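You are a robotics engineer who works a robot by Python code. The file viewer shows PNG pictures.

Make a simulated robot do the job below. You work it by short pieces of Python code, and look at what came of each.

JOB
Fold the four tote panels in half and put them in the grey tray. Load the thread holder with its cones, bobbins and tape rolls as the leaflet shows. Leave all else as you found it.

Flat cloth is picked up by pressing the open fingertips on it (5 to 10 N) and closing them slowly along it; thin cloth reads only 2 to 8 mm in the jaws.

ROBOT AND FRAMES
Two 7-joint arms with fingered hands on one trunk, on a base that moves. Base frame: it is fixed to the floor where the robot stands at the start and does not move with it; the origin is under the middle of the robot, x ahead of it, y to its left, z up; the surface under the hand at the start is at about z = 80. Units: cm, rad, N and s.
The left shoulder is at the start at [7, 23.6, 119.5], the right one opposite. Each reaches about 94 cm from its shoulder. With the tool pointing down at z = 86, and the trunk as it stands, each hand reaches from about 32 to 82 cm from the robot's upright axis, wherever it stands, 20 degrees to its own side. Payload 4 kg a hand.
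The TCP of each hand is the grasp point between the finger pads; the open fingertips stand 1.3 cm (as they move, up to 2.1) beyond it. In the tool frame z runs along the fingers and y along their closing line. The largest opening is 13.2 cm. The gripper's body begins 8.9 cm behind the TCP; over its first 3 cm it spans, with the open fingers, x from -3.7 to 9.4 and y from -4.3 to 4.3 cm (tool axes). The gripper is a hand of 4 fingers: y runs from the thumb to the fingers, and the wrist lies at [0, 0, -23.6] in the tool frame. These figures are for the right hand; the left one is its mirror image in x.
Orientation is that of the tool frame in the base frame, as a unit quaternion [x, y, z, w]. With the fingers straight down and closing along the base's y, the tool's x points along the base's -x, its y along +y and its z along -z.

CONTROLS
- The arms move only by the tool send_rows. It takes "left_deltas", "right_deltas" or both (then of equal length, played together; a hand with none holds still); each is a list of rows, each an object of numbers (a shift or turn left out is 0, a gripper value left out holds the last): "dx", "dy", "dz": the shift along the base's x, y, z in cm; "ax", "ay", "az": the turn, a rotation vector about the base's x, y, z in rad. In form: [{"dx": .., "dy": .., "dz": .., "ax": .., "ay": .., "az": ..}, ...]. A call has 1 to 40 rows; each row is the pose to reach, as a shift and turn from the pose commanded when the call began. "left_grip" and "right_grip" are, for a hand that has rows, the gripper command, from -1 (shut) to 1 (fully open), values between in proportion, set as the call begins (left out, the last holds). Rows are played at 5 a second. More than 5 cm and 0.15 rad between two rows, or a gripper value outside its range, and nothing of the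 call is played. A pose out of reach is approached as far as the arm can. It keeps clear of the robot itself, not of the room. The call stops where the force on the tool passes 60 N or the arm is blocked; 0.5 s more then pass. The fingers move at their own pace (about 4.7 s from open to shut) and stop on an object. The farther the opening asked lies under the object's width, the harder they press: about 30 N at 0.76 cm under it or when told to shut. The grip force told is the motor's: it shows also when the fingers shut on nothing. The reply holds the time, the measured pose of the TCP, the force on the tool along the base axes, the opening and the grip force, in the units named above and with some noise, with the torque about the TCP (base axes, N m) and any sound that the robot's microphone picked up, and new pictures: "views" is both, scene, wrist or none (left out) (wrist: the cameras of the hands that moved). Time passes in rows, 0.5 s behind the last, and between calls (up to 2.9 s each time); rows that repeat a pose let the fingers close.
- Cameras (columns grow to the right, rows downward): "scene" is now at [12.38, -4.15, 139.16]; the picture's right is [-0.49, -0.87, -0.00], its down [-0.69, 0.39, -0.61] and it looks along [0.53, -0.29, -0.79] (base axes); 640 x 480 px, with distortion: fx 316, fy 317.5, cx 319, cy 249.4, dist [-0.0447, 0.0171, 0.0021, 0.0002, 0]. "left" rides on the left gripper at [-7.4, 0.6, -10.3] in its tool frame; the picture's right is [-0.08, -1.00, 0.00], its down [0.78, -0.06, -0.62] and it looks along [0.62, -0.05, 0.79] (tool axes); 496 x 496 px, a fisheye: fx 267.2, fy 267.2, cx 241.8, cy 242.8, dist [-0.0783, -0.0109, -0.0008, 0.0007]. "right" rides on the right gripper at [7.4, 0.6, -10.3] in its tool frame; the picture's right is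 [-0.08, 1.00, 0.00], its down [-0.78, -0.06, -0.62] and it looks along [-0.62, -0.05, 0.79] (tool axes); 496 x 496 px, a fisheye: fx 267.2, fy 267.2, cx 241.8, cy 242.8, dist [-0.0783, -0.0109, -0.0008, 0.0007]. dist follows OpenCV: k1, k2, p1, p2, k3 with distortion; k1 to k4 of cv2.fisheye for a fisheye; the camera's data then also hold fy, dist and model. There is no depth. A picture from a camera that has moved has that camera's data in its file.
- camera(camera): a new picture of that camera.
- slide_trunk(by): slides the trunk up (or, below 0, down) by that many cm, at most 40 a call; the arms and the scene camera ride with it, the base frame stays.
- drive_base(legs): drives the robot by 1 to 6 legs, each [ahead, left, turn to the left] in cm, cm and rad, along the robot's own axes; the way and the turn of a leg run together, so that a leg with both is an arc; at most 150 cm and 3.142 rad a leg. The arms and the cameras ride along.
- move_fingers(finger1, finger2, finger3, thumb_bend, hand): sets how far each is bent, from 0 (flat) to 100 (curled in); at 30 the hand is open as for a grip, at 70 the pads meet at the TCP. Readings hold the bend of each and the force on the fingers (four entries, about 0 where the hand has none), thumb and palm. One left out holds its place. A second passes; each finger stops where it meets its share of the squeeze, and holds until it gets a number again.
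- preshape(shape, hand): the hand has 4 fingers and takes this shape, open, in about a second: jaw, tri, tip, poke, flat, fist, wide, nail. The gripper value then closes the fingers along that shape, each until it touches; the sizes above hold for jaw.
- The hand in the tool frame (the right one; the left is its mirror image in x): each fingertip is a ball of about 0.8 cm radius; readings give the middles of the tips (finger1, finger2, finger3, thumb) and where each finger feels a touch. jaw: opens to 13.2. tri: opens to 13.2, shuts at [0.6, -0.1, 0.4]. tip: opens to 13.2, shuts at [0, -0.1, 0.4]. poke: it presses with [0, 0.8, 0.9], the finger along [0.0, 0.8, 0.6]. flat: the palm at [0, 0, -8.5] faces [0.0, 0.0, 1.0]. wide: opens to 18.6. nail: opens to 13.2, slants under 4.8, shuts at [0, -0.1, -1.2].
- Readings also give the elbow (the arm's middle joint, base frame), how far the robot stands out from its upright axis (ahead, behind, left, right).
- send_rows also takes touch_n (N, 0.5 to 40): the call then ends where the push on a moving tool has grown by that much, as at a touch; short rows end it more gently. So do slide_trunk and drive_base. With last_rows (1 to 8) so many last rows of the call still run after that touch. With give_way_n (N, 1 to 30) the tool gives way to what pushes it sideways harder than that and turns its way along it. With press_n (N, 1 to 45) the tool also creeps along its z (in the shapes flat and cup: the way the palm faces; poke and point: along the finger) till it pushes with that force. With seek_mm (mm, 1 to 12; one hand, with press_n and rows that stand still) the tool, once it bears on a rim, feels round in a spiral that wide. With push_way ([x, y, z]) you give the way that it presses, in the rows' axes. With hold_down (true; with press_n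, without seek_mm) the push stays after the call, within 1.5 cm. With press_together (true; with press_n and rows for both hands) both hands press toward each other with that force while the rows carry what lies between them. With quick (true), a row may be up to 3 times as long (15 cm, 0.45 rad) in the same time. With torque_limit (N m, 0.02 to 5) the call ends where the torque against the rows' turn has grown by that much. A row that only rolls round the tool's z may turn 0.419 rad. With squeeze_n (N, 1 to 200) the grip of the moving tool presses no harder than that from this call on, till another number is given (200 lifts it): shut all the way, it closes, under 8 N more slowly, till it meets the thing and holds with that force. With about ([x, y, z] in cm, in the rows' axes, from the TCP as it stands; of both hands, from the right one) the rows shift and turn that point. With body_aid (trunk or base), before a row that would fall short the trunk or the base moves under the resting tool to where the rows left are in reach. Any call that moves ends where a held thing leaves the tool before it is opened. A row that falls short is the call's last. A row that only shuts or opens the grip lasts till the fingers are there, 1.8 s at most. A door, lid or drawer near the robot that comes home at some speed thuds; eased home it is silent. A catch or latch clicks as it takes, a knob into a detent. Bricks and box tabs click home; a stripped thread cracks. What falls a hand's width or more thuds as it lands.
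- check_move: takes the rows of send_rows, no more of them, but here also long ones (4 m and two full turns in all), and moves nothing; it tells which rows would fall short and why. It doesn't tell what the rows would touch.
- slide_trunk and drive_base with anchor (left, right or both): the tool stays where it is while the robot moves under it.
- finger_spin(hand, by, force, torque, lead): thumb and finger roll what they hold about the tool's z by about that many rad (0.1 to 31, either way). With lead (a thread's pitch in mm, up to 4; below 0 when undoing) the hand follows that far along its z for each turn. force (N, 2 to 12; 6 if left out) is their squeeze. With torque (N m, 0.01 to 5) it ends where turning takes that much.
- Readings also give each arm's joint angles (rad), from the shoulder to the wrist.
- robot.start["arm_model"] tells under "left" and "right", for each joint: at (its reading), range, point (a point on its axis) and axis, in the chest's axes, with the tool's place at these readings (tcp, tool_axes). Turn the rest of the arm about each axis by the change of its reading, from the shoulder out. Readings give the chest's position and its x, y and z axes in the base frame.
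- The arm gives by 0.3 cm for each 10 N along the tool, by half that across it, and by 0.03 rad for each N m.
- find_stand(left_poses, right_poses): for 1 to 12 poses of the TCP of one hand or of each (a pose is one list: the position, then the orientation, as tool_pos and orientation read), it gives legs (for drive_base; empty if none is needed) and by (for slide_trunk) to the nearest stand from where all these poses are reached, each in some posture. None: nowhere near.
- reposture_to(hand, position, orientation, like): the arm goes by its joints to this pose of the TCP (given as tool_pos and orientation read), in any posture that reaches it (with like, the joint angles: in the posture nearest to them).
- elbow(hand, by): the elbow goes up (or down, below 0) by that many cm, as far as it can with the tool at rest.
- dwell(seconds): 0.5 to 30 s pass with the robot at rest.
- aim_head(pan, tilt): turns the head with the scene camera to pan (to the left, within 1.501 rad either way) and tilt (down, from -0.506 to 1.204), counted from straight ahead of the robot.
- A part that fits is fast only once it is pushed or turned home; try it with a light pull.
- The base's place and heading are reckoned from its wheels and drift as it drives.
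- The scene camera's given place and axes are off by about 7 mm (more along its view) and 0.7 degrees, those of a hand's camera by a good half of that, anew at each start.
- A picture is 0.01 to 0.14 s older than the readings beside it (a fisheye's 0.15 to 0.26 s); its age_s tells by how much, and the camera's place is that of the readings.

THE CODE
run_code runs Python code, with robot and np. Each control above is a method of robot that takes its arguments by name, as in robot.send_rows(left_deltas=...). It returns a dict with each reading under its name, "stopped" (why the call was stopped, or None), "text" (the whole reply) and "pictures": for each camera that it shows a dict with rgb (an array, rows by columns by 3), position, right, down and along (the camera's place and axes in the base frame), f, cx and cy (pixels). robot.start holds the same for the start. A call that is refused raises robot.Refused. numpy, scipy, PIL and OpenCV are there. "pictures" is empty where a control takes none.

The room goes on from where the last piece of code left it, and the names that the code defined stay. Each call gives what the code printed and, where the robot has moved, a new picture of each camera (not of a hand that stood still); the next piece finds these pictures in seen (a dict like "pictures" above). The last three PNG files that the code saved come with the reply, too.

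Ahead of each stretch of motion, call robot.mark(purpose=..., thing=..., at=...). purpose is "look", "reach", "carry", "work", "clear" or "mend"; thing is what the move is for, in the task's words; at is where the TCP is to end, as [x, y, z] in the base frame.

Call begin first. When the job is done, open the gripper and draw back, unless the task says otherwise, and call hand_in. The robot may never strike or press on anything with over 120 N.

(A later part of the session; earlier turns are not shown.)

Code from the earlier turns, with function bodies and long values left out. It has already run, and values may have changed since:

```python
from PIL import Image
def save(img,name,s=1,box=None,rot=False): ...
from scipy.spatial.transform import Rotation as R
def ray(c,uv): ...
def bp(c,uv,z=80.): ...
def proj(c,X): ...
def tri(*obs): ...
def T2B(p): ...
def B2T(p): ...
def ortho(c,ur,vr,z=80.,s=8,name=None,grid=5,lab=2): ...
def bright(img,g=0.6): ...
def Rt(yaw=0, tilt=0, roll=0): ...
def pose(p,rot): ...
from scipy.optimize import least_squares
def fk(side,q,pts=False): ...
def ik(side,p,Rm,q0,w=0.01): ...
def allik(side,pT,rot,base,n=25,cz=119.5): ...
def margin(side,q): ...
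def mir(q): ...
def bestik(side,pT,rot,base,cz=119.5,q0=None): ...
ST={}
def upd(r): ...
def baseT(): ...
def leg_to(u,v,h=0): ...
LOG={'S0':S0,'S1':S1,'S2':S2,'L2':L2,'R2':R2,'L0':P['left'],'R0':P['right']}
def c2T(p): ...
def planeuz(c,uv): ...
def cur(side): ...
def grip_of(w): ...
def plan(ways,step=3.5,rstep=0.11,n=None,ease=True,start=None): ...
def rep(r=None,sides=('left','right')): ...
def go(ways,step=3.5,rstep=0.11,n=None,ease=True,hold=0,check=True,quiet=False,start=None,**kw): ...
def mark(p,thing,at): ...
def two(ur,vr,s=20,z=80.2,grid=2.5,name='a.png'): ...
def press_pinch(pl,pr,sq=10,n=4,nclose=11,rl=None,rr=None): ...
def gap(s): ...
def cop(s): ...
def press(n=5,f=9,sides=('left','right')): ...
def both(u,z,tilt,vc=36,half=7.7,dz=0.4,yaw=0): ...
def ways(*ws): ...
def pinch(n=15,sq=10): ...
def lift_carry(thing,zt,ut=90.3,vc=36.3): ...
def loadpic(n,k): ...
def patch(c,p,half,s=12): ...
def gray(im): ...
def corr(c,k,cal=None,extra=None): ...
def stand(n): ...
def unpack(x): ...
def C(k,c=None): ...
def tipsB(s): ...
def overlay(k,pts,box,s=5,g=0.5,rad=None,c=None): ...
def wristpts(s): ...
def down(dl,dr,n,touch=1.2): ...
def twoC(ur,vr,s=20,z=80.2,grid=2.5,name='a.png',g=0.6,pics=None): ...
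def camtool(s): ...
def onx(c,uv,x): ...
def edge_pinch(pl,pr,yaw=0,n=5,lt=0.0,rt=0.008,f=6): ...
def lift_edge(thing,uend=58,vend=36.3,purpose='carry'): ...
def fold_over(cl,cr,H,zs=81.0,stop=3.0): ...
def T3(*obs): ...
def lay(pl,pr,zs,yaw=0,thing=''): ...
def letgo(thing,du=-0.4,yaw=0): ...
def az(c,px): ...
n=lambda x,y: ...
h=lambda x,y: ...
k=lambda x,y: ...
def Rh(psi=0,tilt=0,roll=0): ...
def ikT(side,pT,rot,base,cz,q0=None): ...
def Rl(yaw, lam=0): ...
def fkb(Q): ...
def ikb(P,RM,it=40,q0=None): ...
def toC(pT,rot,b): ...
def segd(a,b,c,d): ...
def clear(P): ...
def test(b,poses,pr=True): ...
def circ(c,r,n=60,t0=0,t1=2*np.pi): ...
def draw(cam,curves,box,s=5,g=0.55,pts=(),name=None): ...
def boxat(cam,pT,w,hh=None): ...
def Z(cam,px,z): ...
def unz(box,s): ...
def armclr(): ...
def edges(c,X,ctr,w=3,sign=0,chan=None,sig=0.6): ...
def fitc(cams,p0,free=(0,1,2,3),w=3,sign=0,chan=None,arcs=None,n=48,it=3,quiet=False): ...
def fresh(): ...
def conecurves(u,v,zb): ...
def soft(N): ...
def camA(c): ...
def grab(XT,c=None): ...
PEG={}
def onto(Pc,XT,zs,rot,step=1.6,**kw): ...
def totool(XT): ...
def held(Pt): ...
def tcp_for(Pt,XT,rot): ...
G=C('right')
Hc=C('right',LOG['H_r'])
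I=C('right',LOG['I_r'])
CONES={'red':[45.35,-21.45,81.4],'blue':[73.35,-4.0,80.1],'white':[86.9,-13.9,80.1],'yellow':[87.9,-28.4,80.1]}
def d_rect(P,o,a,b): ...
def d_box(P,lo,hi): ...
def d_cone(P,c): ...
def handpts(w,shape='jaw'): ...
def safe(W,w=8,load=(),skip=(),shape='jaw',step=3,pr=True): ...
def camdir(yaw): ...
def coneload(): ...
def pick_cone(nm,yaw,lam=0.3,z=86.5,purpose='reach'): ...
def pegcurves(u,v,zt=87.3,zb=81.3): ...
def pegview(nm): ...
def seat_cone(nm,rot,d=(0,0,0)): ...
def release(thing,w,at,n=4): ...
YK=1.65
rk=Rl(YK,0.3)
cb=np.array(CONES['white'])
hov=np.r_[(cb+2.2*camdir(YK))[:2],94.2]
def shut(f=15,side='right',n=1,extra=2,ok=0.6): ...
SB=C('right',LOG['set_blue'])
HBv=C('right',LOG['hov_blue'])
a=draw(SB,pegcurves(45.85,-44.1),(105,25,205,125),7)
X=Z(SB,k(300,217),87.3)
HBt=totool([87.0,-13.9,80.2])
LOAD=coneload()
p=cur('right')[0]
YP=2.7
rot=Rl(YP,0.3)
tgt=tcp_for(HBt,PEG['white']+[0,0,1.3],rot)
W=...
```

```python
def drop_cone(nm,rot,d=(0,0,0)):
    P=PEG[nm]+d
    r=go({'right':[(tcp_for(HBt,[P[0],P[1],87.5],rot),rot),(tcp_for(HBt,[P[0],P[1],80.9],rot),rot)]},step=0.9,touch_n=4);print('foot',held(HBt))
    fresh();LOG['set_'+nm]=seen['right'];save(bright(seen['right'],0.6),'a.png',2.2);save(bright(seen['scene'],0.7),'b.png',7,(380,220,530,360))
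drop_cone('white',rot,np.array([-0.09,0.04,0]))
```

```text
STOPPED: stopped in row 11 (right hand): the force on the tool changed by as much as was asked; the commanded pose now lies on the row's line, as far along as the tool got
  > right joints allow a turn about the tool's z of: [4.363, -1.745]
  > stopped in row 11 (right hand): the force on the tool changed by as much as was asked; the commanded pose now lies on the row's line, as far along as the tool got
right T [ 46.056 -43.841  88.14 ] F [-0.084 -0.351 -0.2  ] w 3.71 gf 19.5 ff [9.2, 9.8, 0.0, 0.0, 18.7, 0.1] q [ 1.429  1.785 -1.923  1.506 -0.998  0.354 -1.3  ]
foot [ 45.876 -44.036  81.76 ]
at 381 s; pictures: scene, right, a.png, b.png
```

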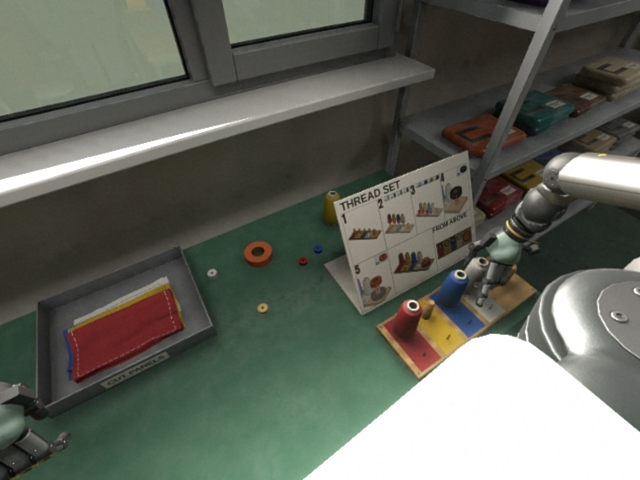

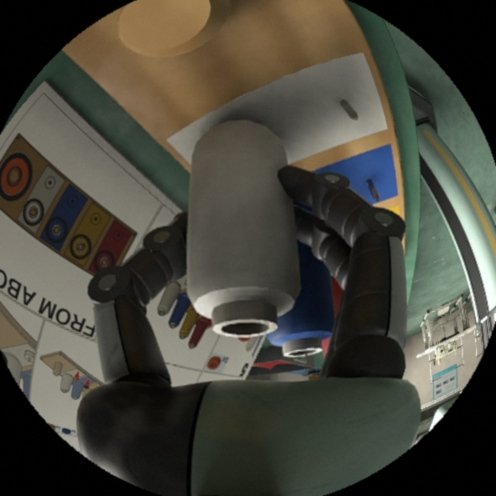

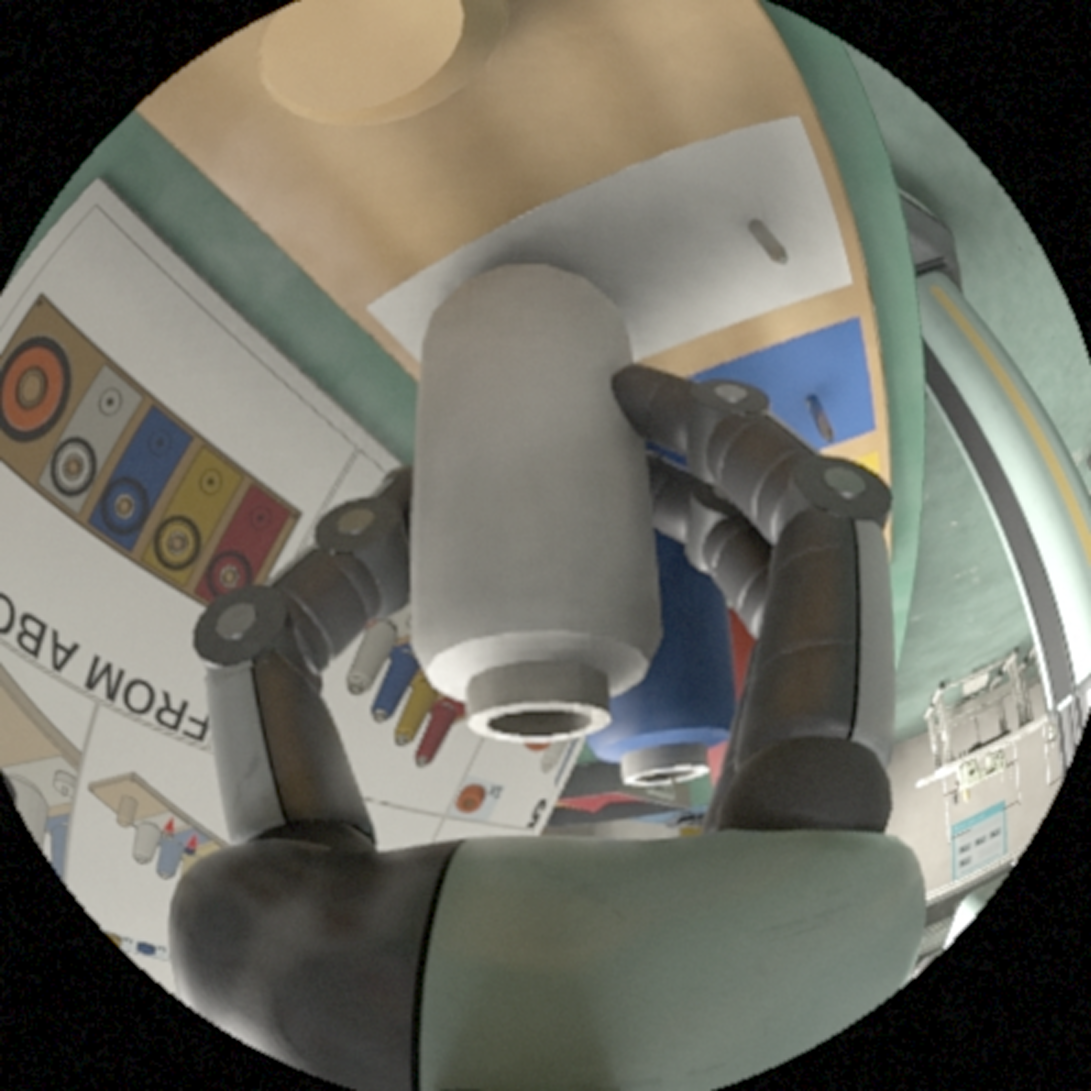

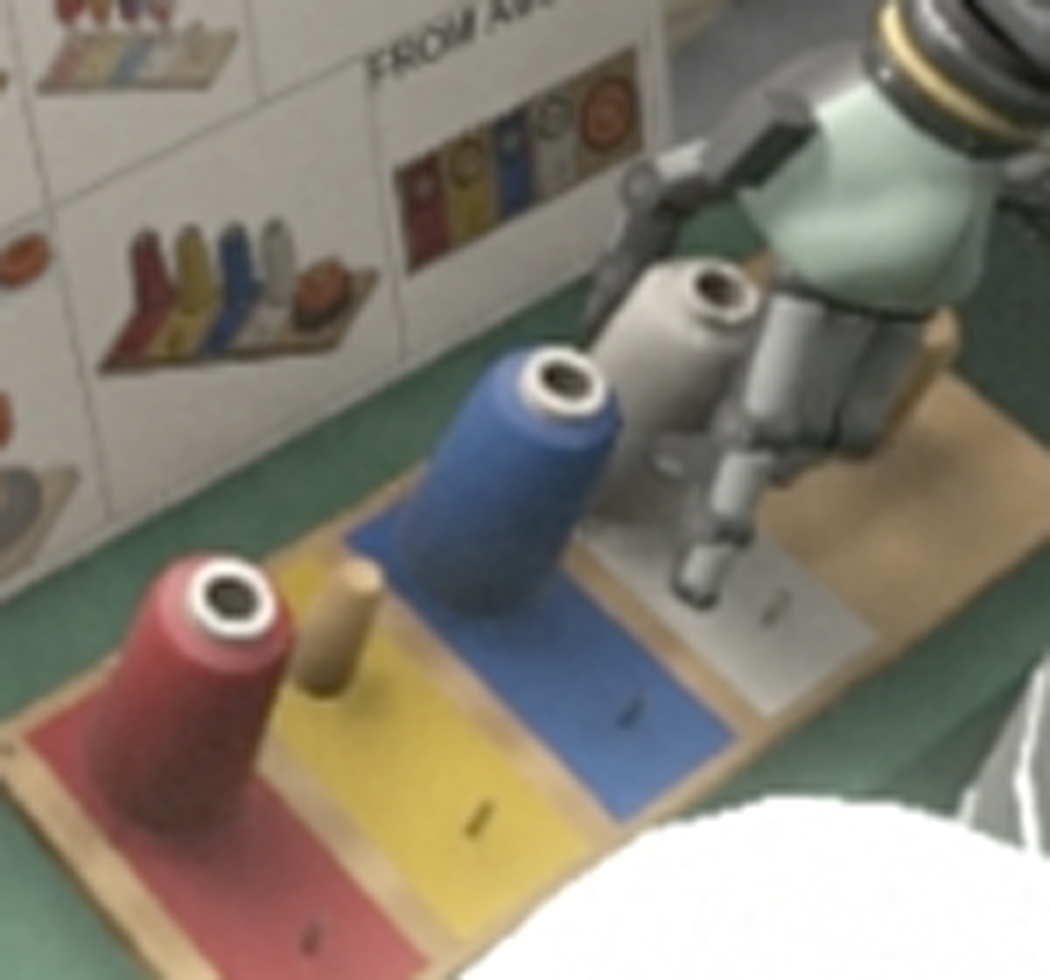

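```python
CONES['white']=[45.88,-44.05,81.5]
Lc=C('right',LOG['L_r']);X=Z(Lc,(60,233.5),91.2);pc=fitc([Lc],[X[0],X[1],91.2,0.92],free=(0,1,3),sign=1,w=2);CONES['yellow']=[pc[0],pc[1],80.1]
p=cur('right')[0];YK=1.55;rk=Rl(YK,0.3);cb=np.array(CONES['yellow']);hov=np.r_[(cb+2.2*camdir(YK))[:2],94.2]
W1=[(p+[0,0,4],rot),(p+[1,1,9],rot),([54,-37,105],Rl(2.3,0.35)),([66,-32,111.5],Rl(1.85,0.45)),([78,-29.5,110],Rl(1.6,0.4)),([84.5,-28.6,102],Rl(1.55,0.3)),(hov,rk)]
W2=[(p+[0,0,4],rot),(p+[0.8,2.5,8.3],rot),([49,-20,97.5],Rl(2.7,0.3)),([57,-4,97],Rl(2.3,0.3)),([70,0,96],Rl(1.85,0.3)),([82,-10,95],Rl(1.65,0.3)),(hov,rk)]
safe(W1,w=7.5,shape='tri');safe(W2,w=7.5,shape='tri')
for W in(W1,W2):
    rows=plan({'right':W},3.2,0.11,None,2);print(len(rows['right_deltas']),robot.check_move(**rows)['text'][:400])
```

```text
fit [ 88.062 -28.491  91.2     0.889] med res px 0.08
rows 27 margin 0.04 {'leaflet': (2.4, 15, 7), 'sill': (3.7, 23, 18), 'table': (7.8, 0, 7), 'blue': (2.8, 0, 1), 'white': (1.3, 0, 4), 'yellow': (3.6, 26, 4)}
rows 39 margin 0.14 {'leaflet': (4.5, 31, 16), 'sill': (6.7, 38, 18), 'table': (7.8, 0, 7), 'red': (3.0, 12, 7), 'blue': (2.8, 0, 1), 'white': (1.3, 0, 4), 'yellow': (2.0, 36, 10)}
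25 every row is in reach
right fingertips at the last pose, as now bent (base frame): [[69.6, -53.3, 93.0], [71.8, -54.0, 93.6], [75.8, -49.2, 94.8], [69.7, -59.1, 93.9]]
35 every row is in reach
right fingertips at the last pose, as now bent (base frame): [[69.6, -53.3, 93.0], [71.8, -54.0, 93.6], [75.8, -49.2, 94.8], [69.7, -59.1, 93.9]]
at 381 s; pictures: scene
```

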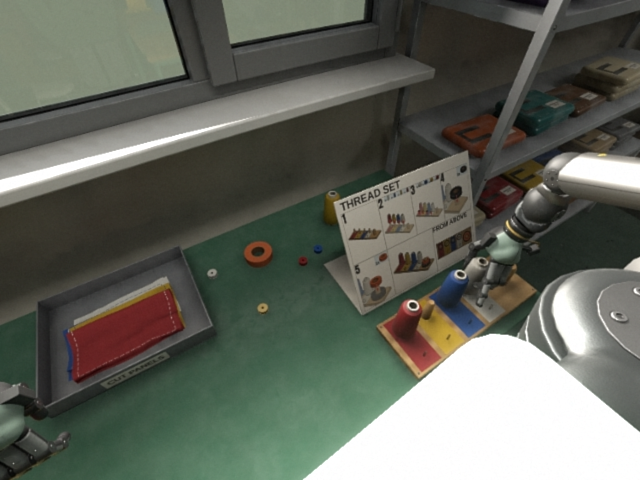

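```python
W2=[(p+[0,0,4],rot),(p+[0.8,2.5,8.3],rot),([49,-20,97.5],Rl(2.7,0.3)),([57,-4,97],Rl(2.3,0.3)),([70,-0.5,96],Rl(1.85,0.3)),([83,-10,95.5],Rl(1.65,0.3)),([85.3,-21,95.3],rk),(hov,rk)]
if safe(W2,w=7.5,shape='tri')>0.8:
    release('white cone',8,p+[0.8,2.5,8.3],2);assert ST['right_width']>5
    mark('reach','yellow cone',[88.1,-28.5,86.5])
    r=go({'right':W2},step=3.4,ease=2);print(armclr())
    fresh();LOG['M_r']=seen['right'];draw('right',conecurves(cb[0],cb[1],80.2),(140,60,340,300),4.5,name='a.png');save(bright(seen['right'],0.5),'b.png',2.2)
```

```text
rows 39 margin 0.14 {'leaflet': (4.7, 32, 16), 'sill': (6.1, 34, 18), 'table': (7.8, 0, 7), 'red': (3.0, 12, 7), 'blue': (2.8, 0, 1), 'white': (1.3, 0, 4), 'yellow': (2.6, 36, 10)}
w 7.92 [0.1, 0.0, 0.0, 0.0, 0.0, 0.0]
  > right joints allow a turn about the tool's z of: [3.316, -3.491]
right T [ 85.763 -28.476  94.16 ] F [-0.321 -0.864  0.5  ] w 7.95 gf 0.0 ff [0.0, 0.1, 0.1, 0.1, 0.0, 0.0] q [ 1.513  0.808 -1.775  0.836 -1.065  0.084  0.166]
([8.3, 7.0, 39.8], array([ 49., -27., 130.]))
at 391 s; pictures: scene, right, a.png, b.png
```

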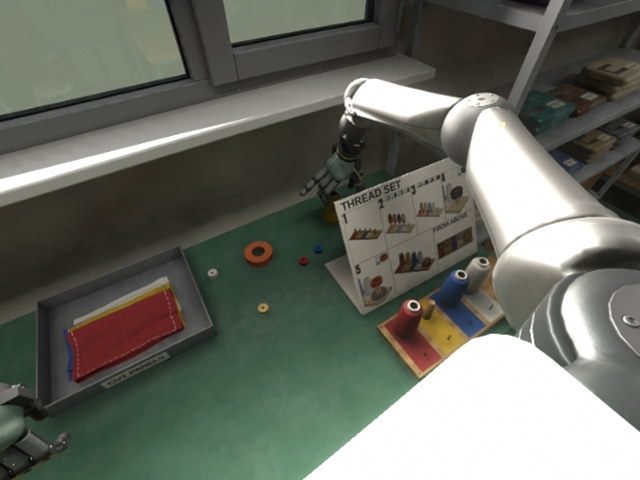

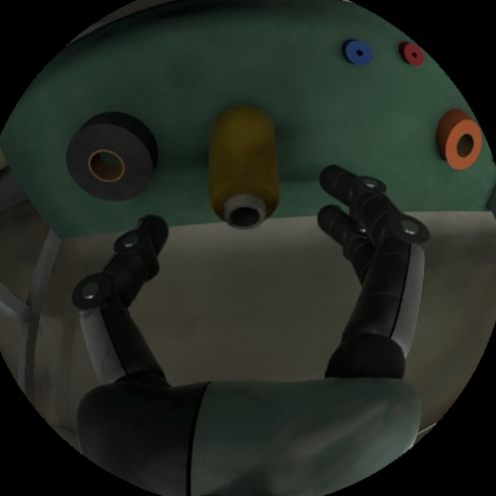

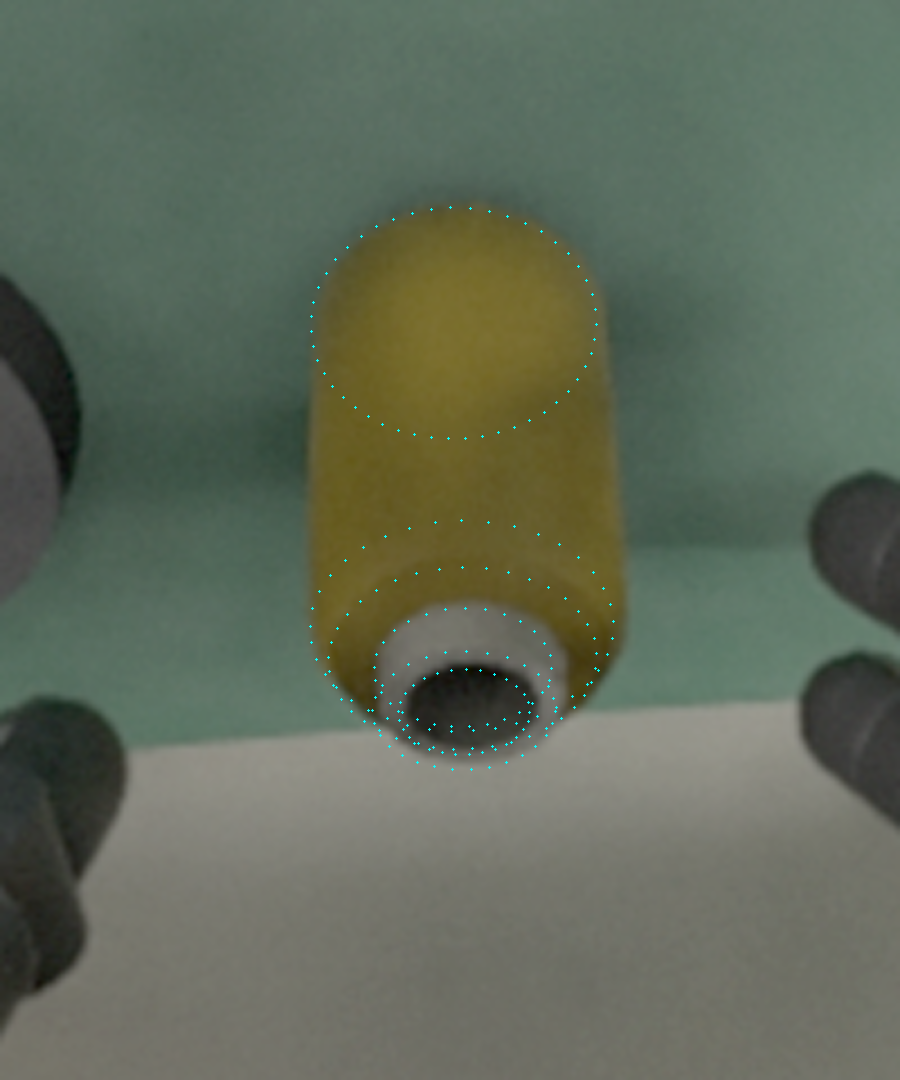

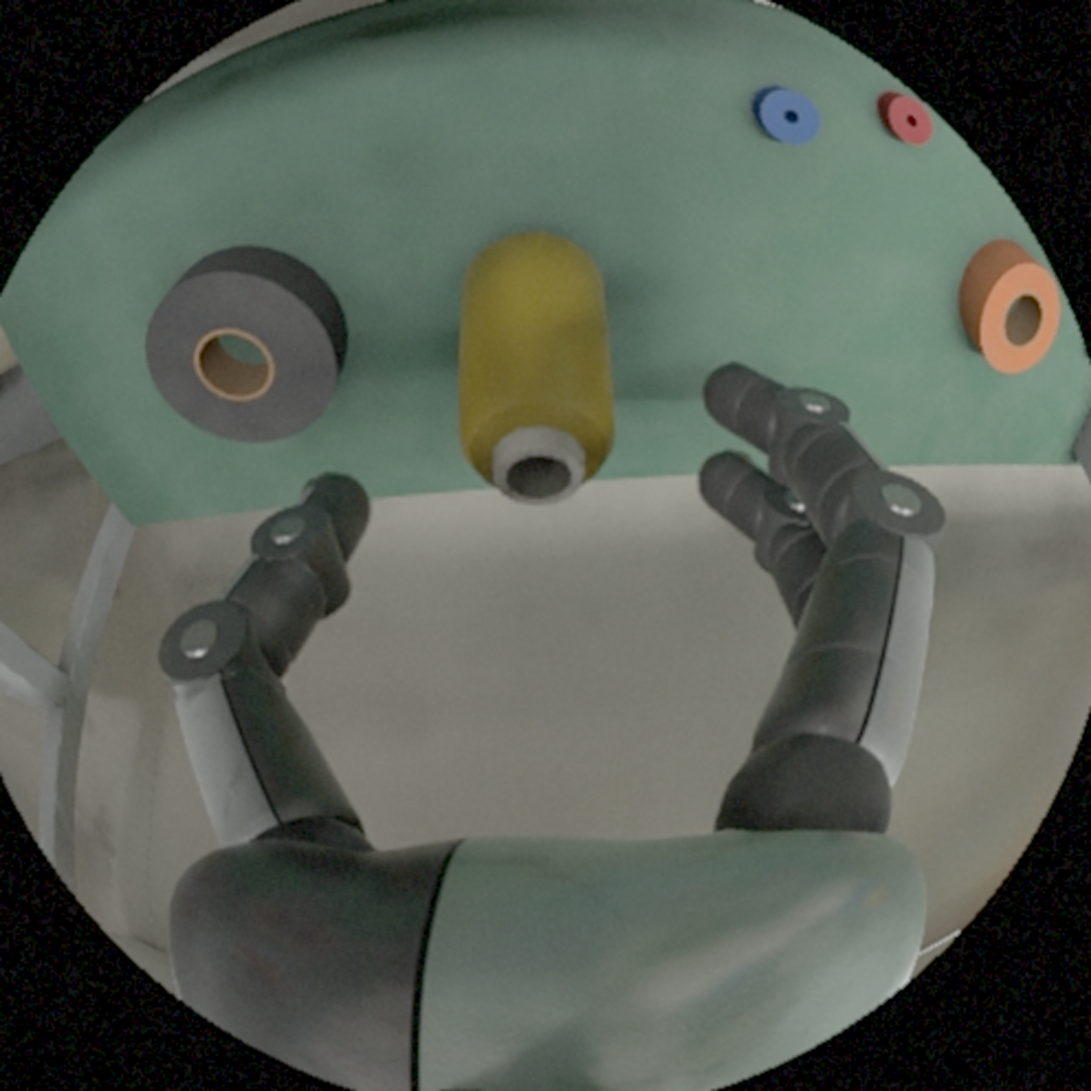

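```python
pick_cone('yellow',YK,z=86.8)
```

```text
fit [ 87.943 -28.374  91.2     0.917] med res px 0.10
rows 4 margin 0.31 {'leaflet': (7.0, 3, 26), 'sill': (6.2, 1, 19), 'table': (4.8, 3, 6)}
  > right joints allow a turn about the tool's z of: [2.967, -3.665]
right T [ 88.126 -28.469  86.77 ] F [-0.741 -0.593  0.5  ] w 6.35 gf 0.1 ff [0.0, 0.1, 0.0, 0.1, 0.0, 0.0] q [ 1.374  0.55  -1.981  0.389 -0.873  0.365  0.169]
([7.5, 7.1, 40.3], array([ 52., -19., 125.]))
  > right joints allow a turn about the tool's z of: [2.967, -3.665]
right T [ 88.209 -28.406  86.81 ] F [-0.44  -1.121  0.4  ] w 3.83 gf 13.8 ff [6.3, 7.3, 0.1, 0.0, 14.0, 0.0] q [ 1.374  0.545 -1.986  0.38  -0.871  0.372  0.171]
[[2.29, 2.5, 0.5], [-0.01, 2.67, 0.48], [-2.31, 9.27, -0.44], [0.06, -2.87, 0.27]] [[1.89, 1.99, 0.59], [0.21, 2.16, 0.47], None, [0.22, -2.23, 0.24]] 396.1
at 396 s; pictures: scene, right, a.png
```

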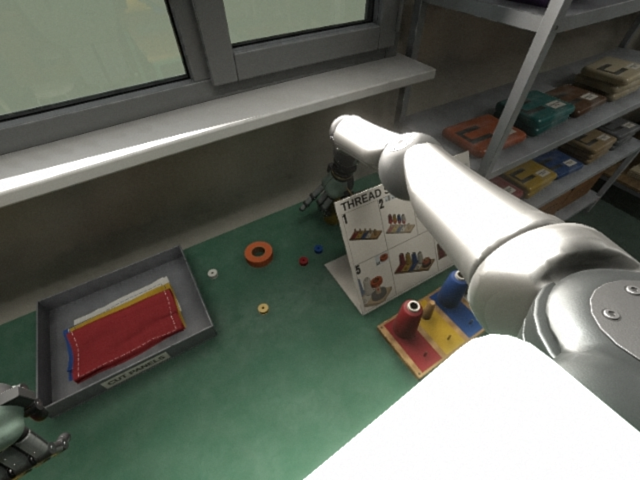

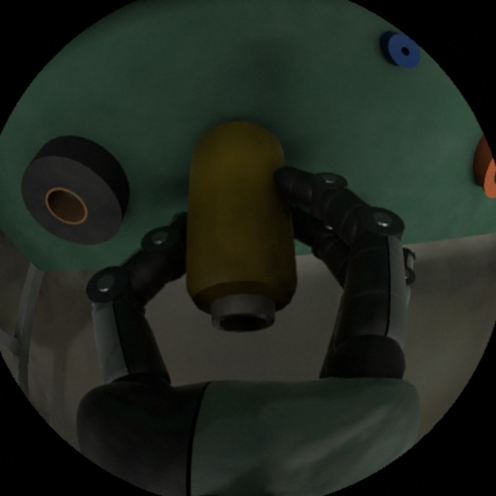

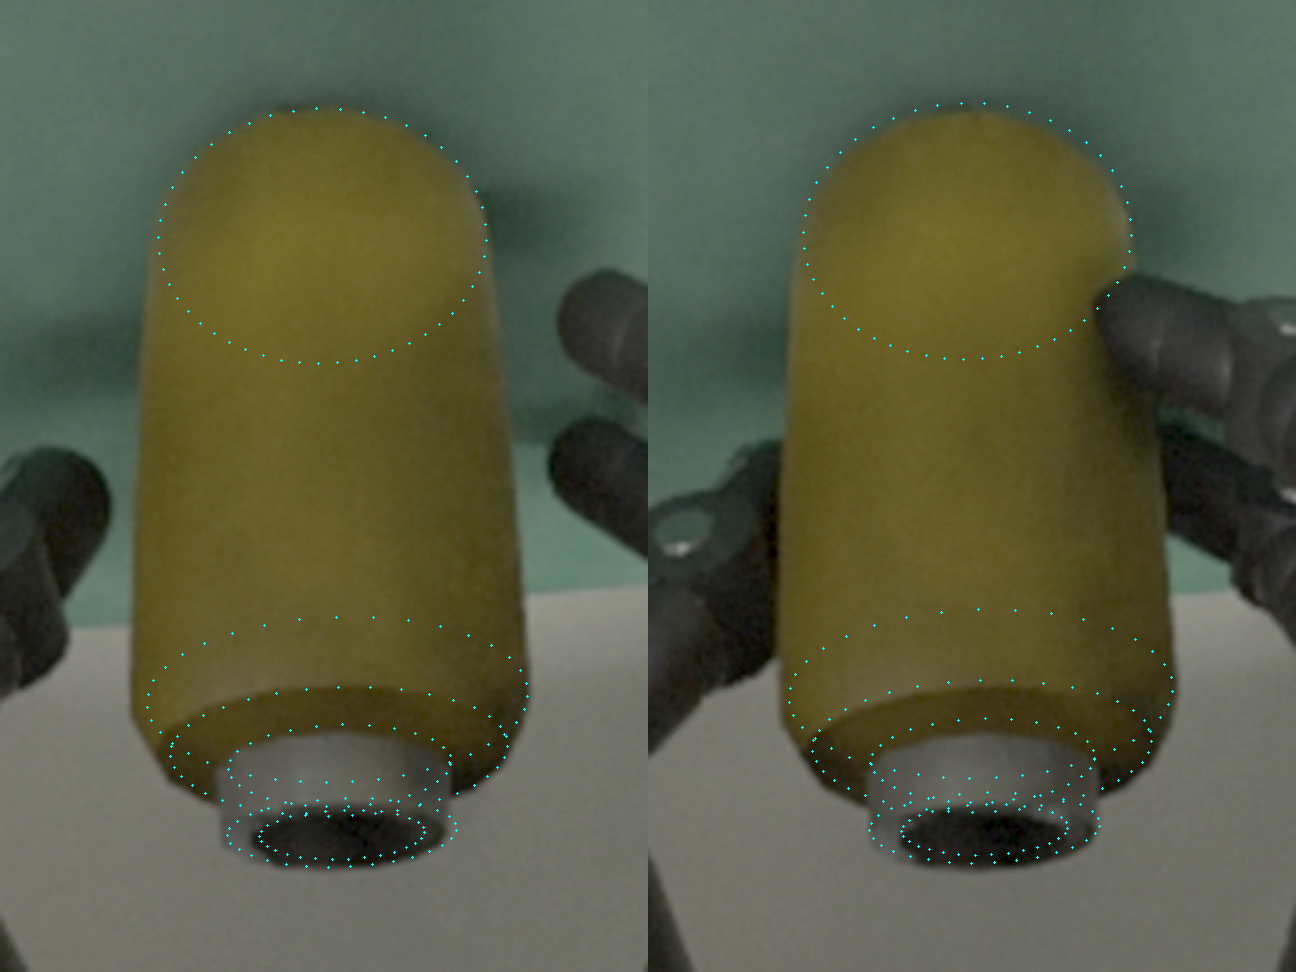

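```python
PEG['yellow']=np.array([45.63,-28.93,87.3]);HBt=totool([88.02,-28.4,80.2]);LOAD=coneload();p=cur('right')[0]
YP=2.9;rot=Rl(YP,0.3);tgt=tcp_for(HBt,PEG['yellow']+[0,0,1.3],rot)
W=[(p+[-0.3,0.3,2.5],rk),([86,-21,91.5],Rl(1.6,0.3)),([81,-8,93],Rl(1.7,0.3)),([70,-1.5,94.3],Rl(1.9,0.3)),([57,-6,96.5],Rl(2.4,0.3)),([52.8,-19,98],Rl(2.75,0.3)),([51.3,-27.3,97.6],rot),(tgt,rot)]
Wd=[(tcp_for(HBt,PEG['yellow']+[0,0,-5.6],rot),rot)]
if safe(W,w=4.2,load=LOAD,skip=('yellow',),shape='tri')>1.5 and safe(W[-2:]+Wd,w=4.2,skip=('yellow',),shape='tri',pr=False)>-99:
    mark('carry','yellow cone',Wd[0][0])
    r=go({'right':W},step=2.9,ease=2);print(armclr(),ST['right_fingertips']);pegview('yellow');safe(Wd,w=4.2,load=LOAD,skip=('yellow',),shape='tri',step=1);safe(Wd,w=8,skip=('yellow',),shape='tri',step=1)
```

```text
rows 32 margin 0.18 {'leaflet': (3.3, 22, 30), 'sill': (6.3, 1, 20), 'table': (2.2, 0, 27), 'red': (2.3, 31, 24), 'blue': (2.4, 31, 28), 'white': (9.4, 31, 16)}
  > right joints allow a turn about the tool's z of: [4.014, -1.92]
right T [ 45.488 -28.789  95.54 ] F [ 0.849 -0.859  5.   ] w 3.71 gf 20.2 ff [10.0, 11.5, 0.0, 0.0, 20.3, 0.1] q [ 1.504  1.883 -1.738  2.061 -1.216  0.178 -1.079]
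([18.8, 42.7, 40.0], array([ 15., -40., 132.])) [[2.31, 2.32, 0.53], [-0.05, 2.58, 0.46], [-2.2, 7.67, 0.39], [-0.02, -2.81, 0.34]]
rows 9 margin 0.29 {'leaflet': (5.3, 8, 30), 'table': (1.9, 8, 27), 'red': (1.9, 8, 24), 'blue': (2.0, 8, 28), 'white': (3.9, 8, 16)}
rows 9 margin 0.29 {'leaflet': (5.1, 8, 11), 'table': (6.4, 8, 7), 'red': (4.1, 8, 1), 'blue': (2.5, 8, 16), 'white': (3.9, 8, 16)}
at 403 s; pictures: scene, right, a.png, b.png
```

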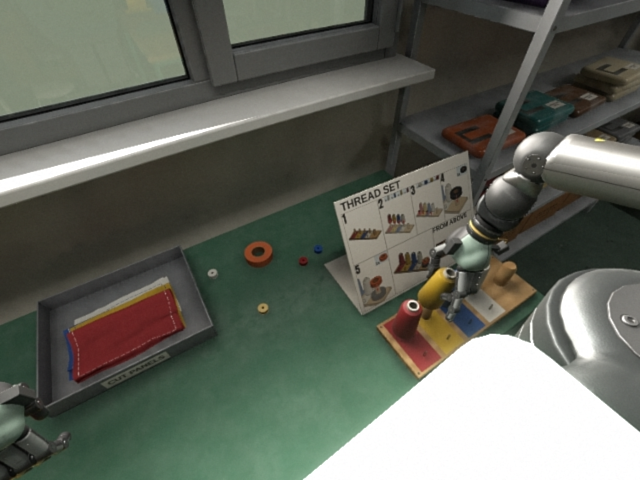

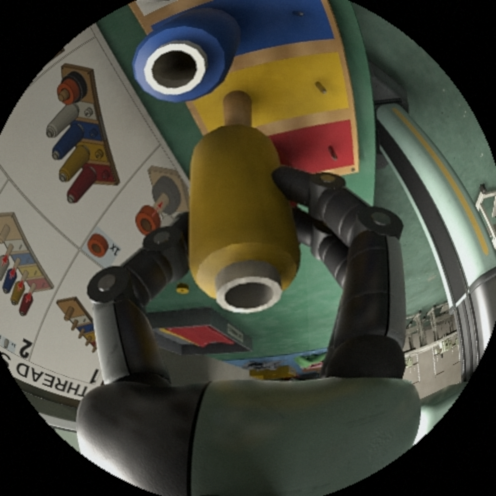

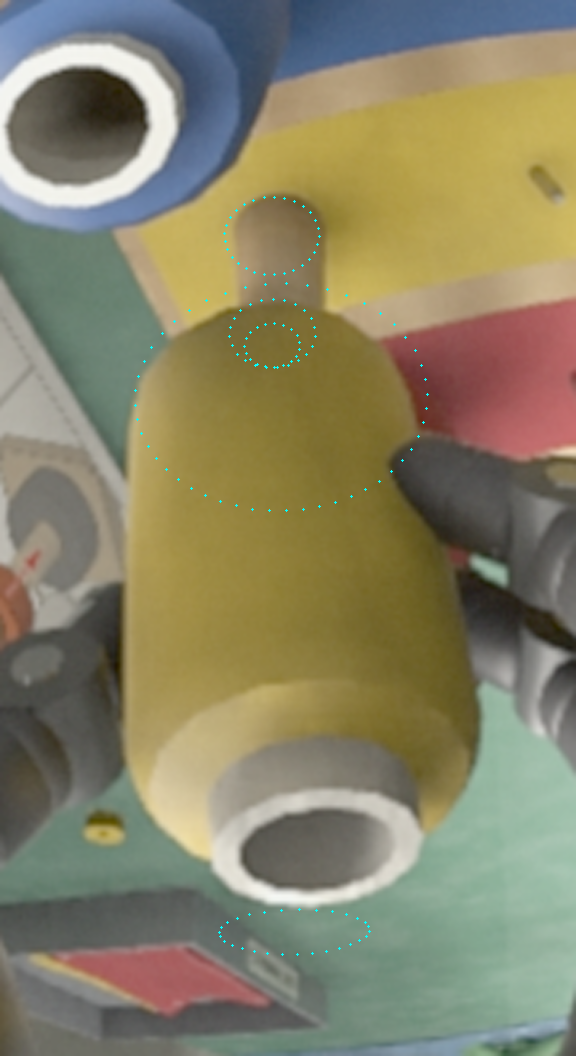

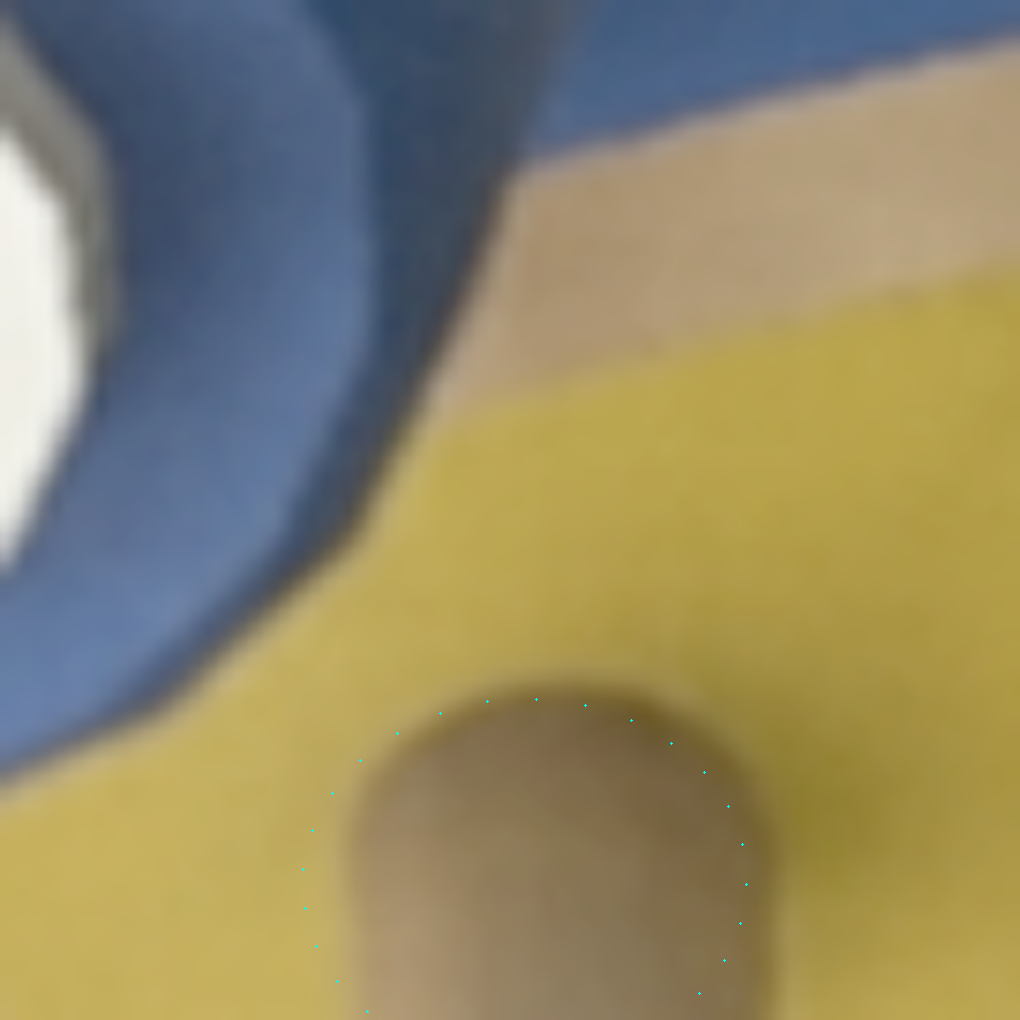

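```python
def ring3(ctr,ax,r,n=48,t0=0,t1=2*np.pi):
    ax=np.array(ax,float);ax/=np.linalg.norm(ax);a=np.cross([0,1.,0],ax);a/=np.linalg.norm(a);b=np.cross(ax,a);t=np.linspace(t0,t1,n)[:,None]
    return np.array(ctr)+r*(np.cos(t)*a+np.sin(t)*b)
def cone3(top,ax):
    ax=np.array(ax,float)/np.linalg.norm(ax);top=np.array(top)
    return [ring3(top-ax*h_,ax,r_,n_) for h_,r_,n_ in [(0,0.92,30),(0,1.31,36),(1.1,2.0,40),(1.6,2.3,40),(10.2,2.82,50),(11,1.8,30)]]
c=C('right');u3=unz((150,30),3.2)
outer=np.array([u3(*a) for a in [(211,848),(222,818),(255,797),(320,787),(385,797),(415,818),(423,842),(405,878),(360,899),(300,905),(245,893),(220,872)]])
inner=np.array([u3(*a) for a in [(241,858),(255,830),(315,808),(370,816),(393,842),(375,871),(305,891),(258,880)]])
base=np.array([u3(*a) for a in [(150,362),(185,332),(228,311),(280,301),(340,310),(375,334),(405,370)]])
sideL=np.array([u3(*a) for a in [(128,470),(125,600),(124,720)]]);sideR=np.array([u3(*a) for a in [(417,420),(457,580),(478,700)]])
def dmin(P,Q):
    a=Q[:-1];b=Q[1:]-a;t=np.clip(np.einsum('pqk,qk->pq',P[:,None]-a,b)/np.sum(b*b,1),0,1);return np.linalg.norm(P[:,None]-(a+t[...,None]*b),axis=2).min(1)
def res(x):
    ax=np.array([x[3],x[4],1.]);ax/=np.linalg.norm(ax);pr=lambda X:proj(c,T2B(X))
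    return np.r_[dmin(outer,pr(ring3(x[:3],ax,1.31,120))),dmin(inner,pr(ring3(x[:3],ax,0.93,120))),dmin(base,pr(ring3(x[:3]-10.2*ax,ax,2.80,120)))]
hb=held(HBt);s=least_squares(res,np.r_[hb+[0,-0.5,10],-0.05,-0.15]);x=s.x;ax=np.array([x[3],x[4],1.]);ax/=np.linalg.norm(ax)
print(x,np.abs(s.fun).max(),'foot',x[:3]-11*ax,'nominal',hb,'tilt',np.degrees(np.arccos(ax[2])))
print('peg foot seen',fitc([c],[45.63,-28.93,81.3,1.3],free=(0,1),arcs=[(2.9,5.9)],w=4,n=20))
print(ST['right_touch'] if 'right_touch' in ST else None,ST['right_torque'],B2T(tipsB('right')))
draw(c,cone3(x[:3],ax),(150,30,330,360),3.2,name='a.png');save(bright(seen['scene'],0.7),'b.png',10,(385,245,485,345))
```

```text
[ 44.966 -29.47   99.112  -0.083  -0.133] 2.226462118574751 foot [ 45.869 -28.025  88.245] nominal [ 45.449 -28.945  88.929] tilt 8.913090528707079
fit [ 45.39  -28.964  81.3     1.3  ] med res px 0.09
peg foot seen [ 45.39  -28.964  81.3     1.3  ]
None [-0.05, -0.12, 0.0] [[ 42.742 -30.217  94.148]
 [ 43.028 -27.988  94.918]
 [ 38.578 -24.791  95.63 ]
 [ 48.244 -29.35   95.019]]
at 403 s; pictures: a.png, b.png
```

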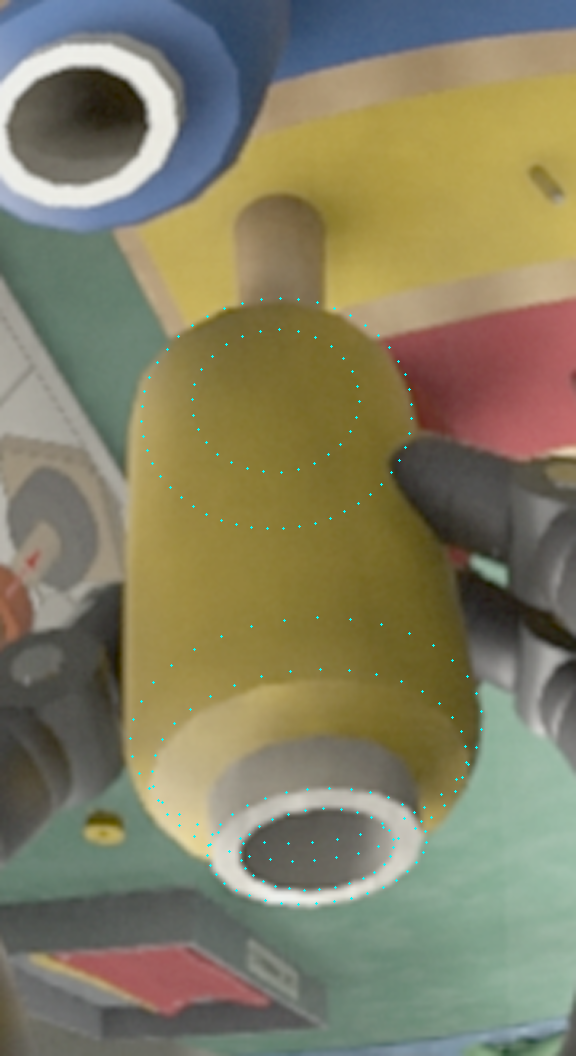

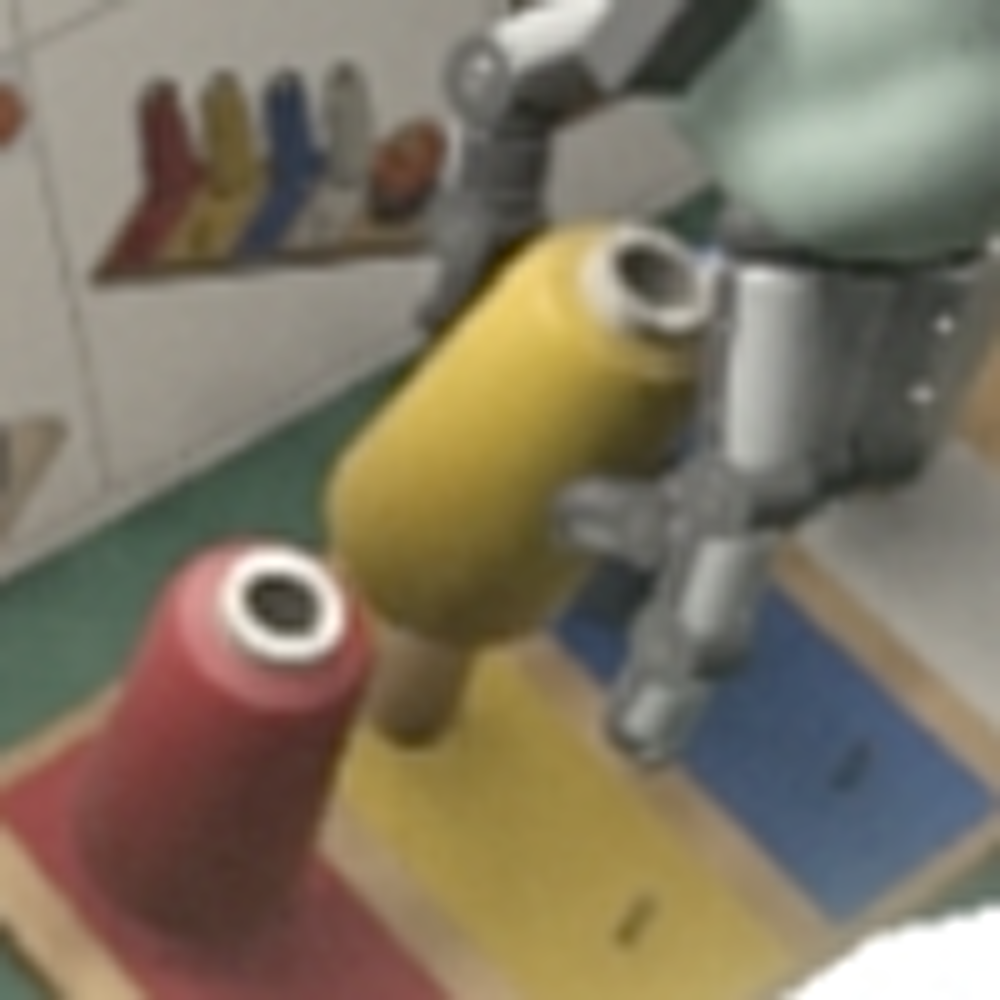

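```python
HBt=totool(x[:3]-11*ax);HTt=totool(x[:3]);PEG['yellow']=np.array([45.45,-28.96,87.3])
v=np.cross(T2B(ax),[0,0,1]);Rfix=R.from_rotvec(v/np.linalg.norm(v)*np.arccos(ax[2]));r0=cur('right')[1];rot=Rfix*r0
f0=held(HBt);half=R.from_rotvec(Rfix.as_rotvec()*0.3)*r0
W=[(tcp_for(HBt,f0+[0,0,0.5],half),half),(tcp_for(HBt,[45.45,-28.96,88.6],rot),rot)]
safe(W+[(tcp_for(HBt,[45.45,-28.96,81.7],rot),rot)],w=4.2,skip=('yellow',),shape='tri',step=1)
mark('mend','yellow cone',tcp_for(HBt,[45.45,-28.96,81.7],rot))
r=go({'right':W},step=0.6,rstep=0.05,ease=2);print(ST['right_fingertips'],held(HBt),held(HTt))
fresh();draw('right',cone3(held(HTt),held(HTt)-held(HBt))+pegcurves(45.45,-28.96),(150,30,330,360),3.2,name='a.png');save(bright(seen['scene'],0.7),'b.png',10,(385,245,485,345))
```

```text
rows 11 margin 0.19 {'leaflet': (6.9, 10, 11), 'table': (7.5, 10, 7), 'red': (3.8, 10, 4), 'blue': (3.9, 10, 16), 'white': (5.8, 10, 16)}
  > right joints allow a turn about the tool's z of: [3.84, -2.094]
right T [ 45.886 -28.771  95.56 ] F [-0.237 -0.514 -0.3  ] w 3.71 gf 19.8 ff [9.3, 11.5, 0.0, 0.0, 18.1, 0.0] q [ 1.489  1.782 -1.686  2.087 -1.337  0.075 -0.942]
[[2.31, 2.32, 0.53], [-0.05, 2.58, 0.46], [-2.2, 7.67, 0.39], [-0.02, -2.81, 0.34]] [ 45.683 -28.91   88.218] [ 45.676 -28.966  99.217]
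at 405 s; pictures: scene, right, a.png, b.png
```

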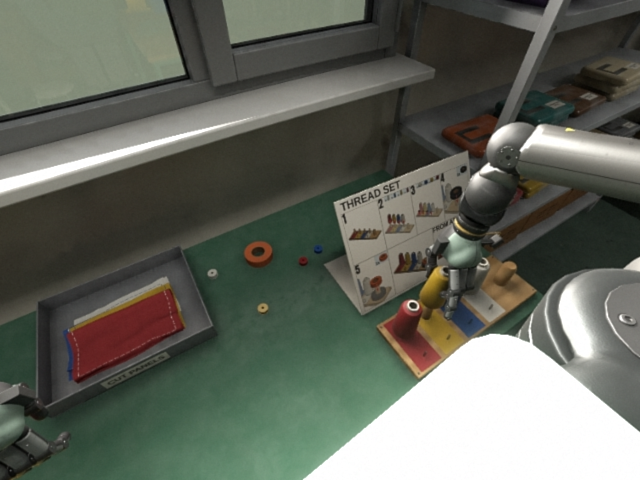

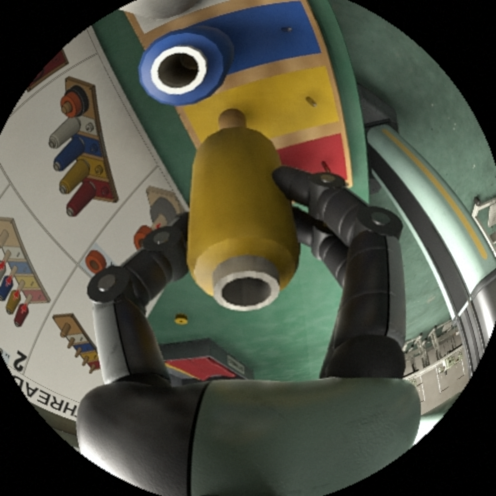

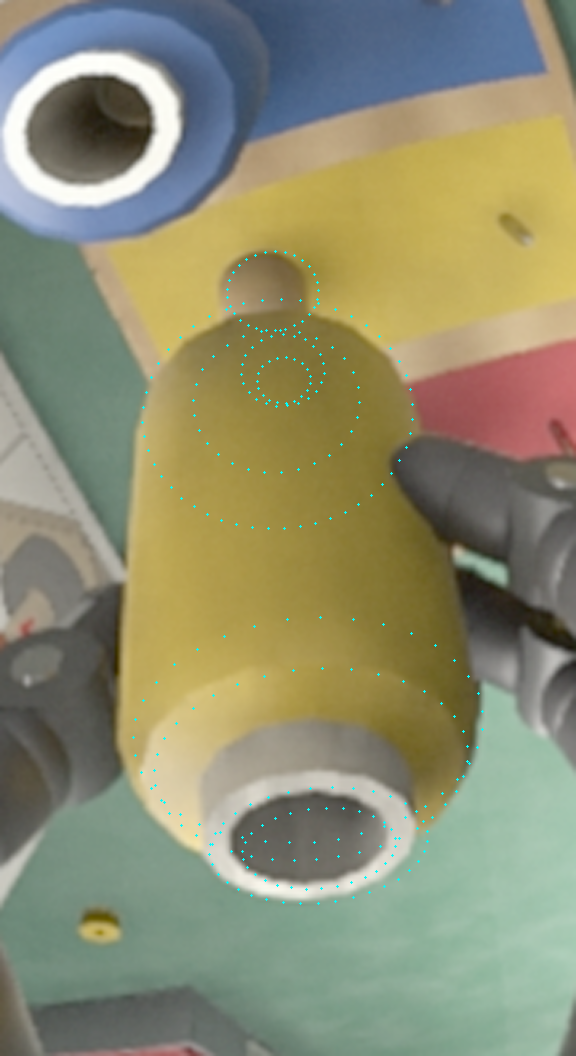

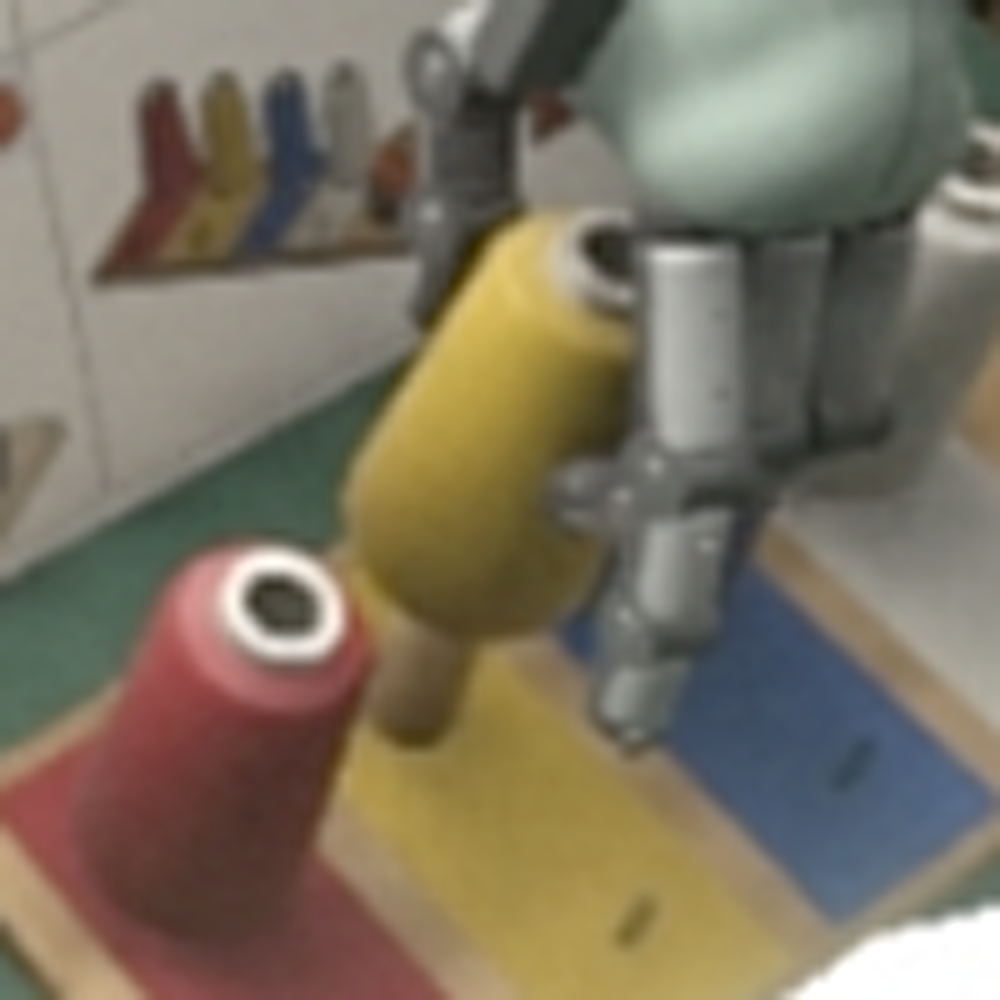

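```python
rot=cur('right')[1]
W=[(tcp_for(HBt,[45.62,-29.22,87.7],rot),rot),(tcp_for(HBt,[45.65,-29.0,85],rot),rot),(tcp_for(HBt,[45.65,-28.95,80.8],rot),rot)]
r=go({'right':W},step=0.7,touch_n=4);print('foot',held(HBt))
fresh();LOG['set_yellow']=seen['right'];save(bright(seen['right'],0.6),'a.png',2.2);save(bright(seen['scene'],0.7),'b.png',7,(380,220,530,360))
```

```text
STOPPED: stopped in row 13 (right hand): the force on the tool changed by as much as was asked; the commanded pose now lies on the row's line, as far along as the tool got
  > right joints allow a turn about the tool's z of: [4.014, -1.92]
  > stopped in row 13 (right hand): the force on the tool changed by as much as was asked; the commanded pose now lies on the row's line, as far along as the tool got
right T [ 45.817 -28.785  89.13 ] F [-0.123 -1.111  0.5  ] w 3.71 gf 20.1 ff [10.4, 10.9, 0.0, 0.0, 18.3, 0.0] q [ 1.372  1.717 -1.806  2.012 -1.117  0.003 -0.984]
foot [ 45.614 -28.944  81.788]
at 409 s; pictures: scene, right, a.png, b.png
```

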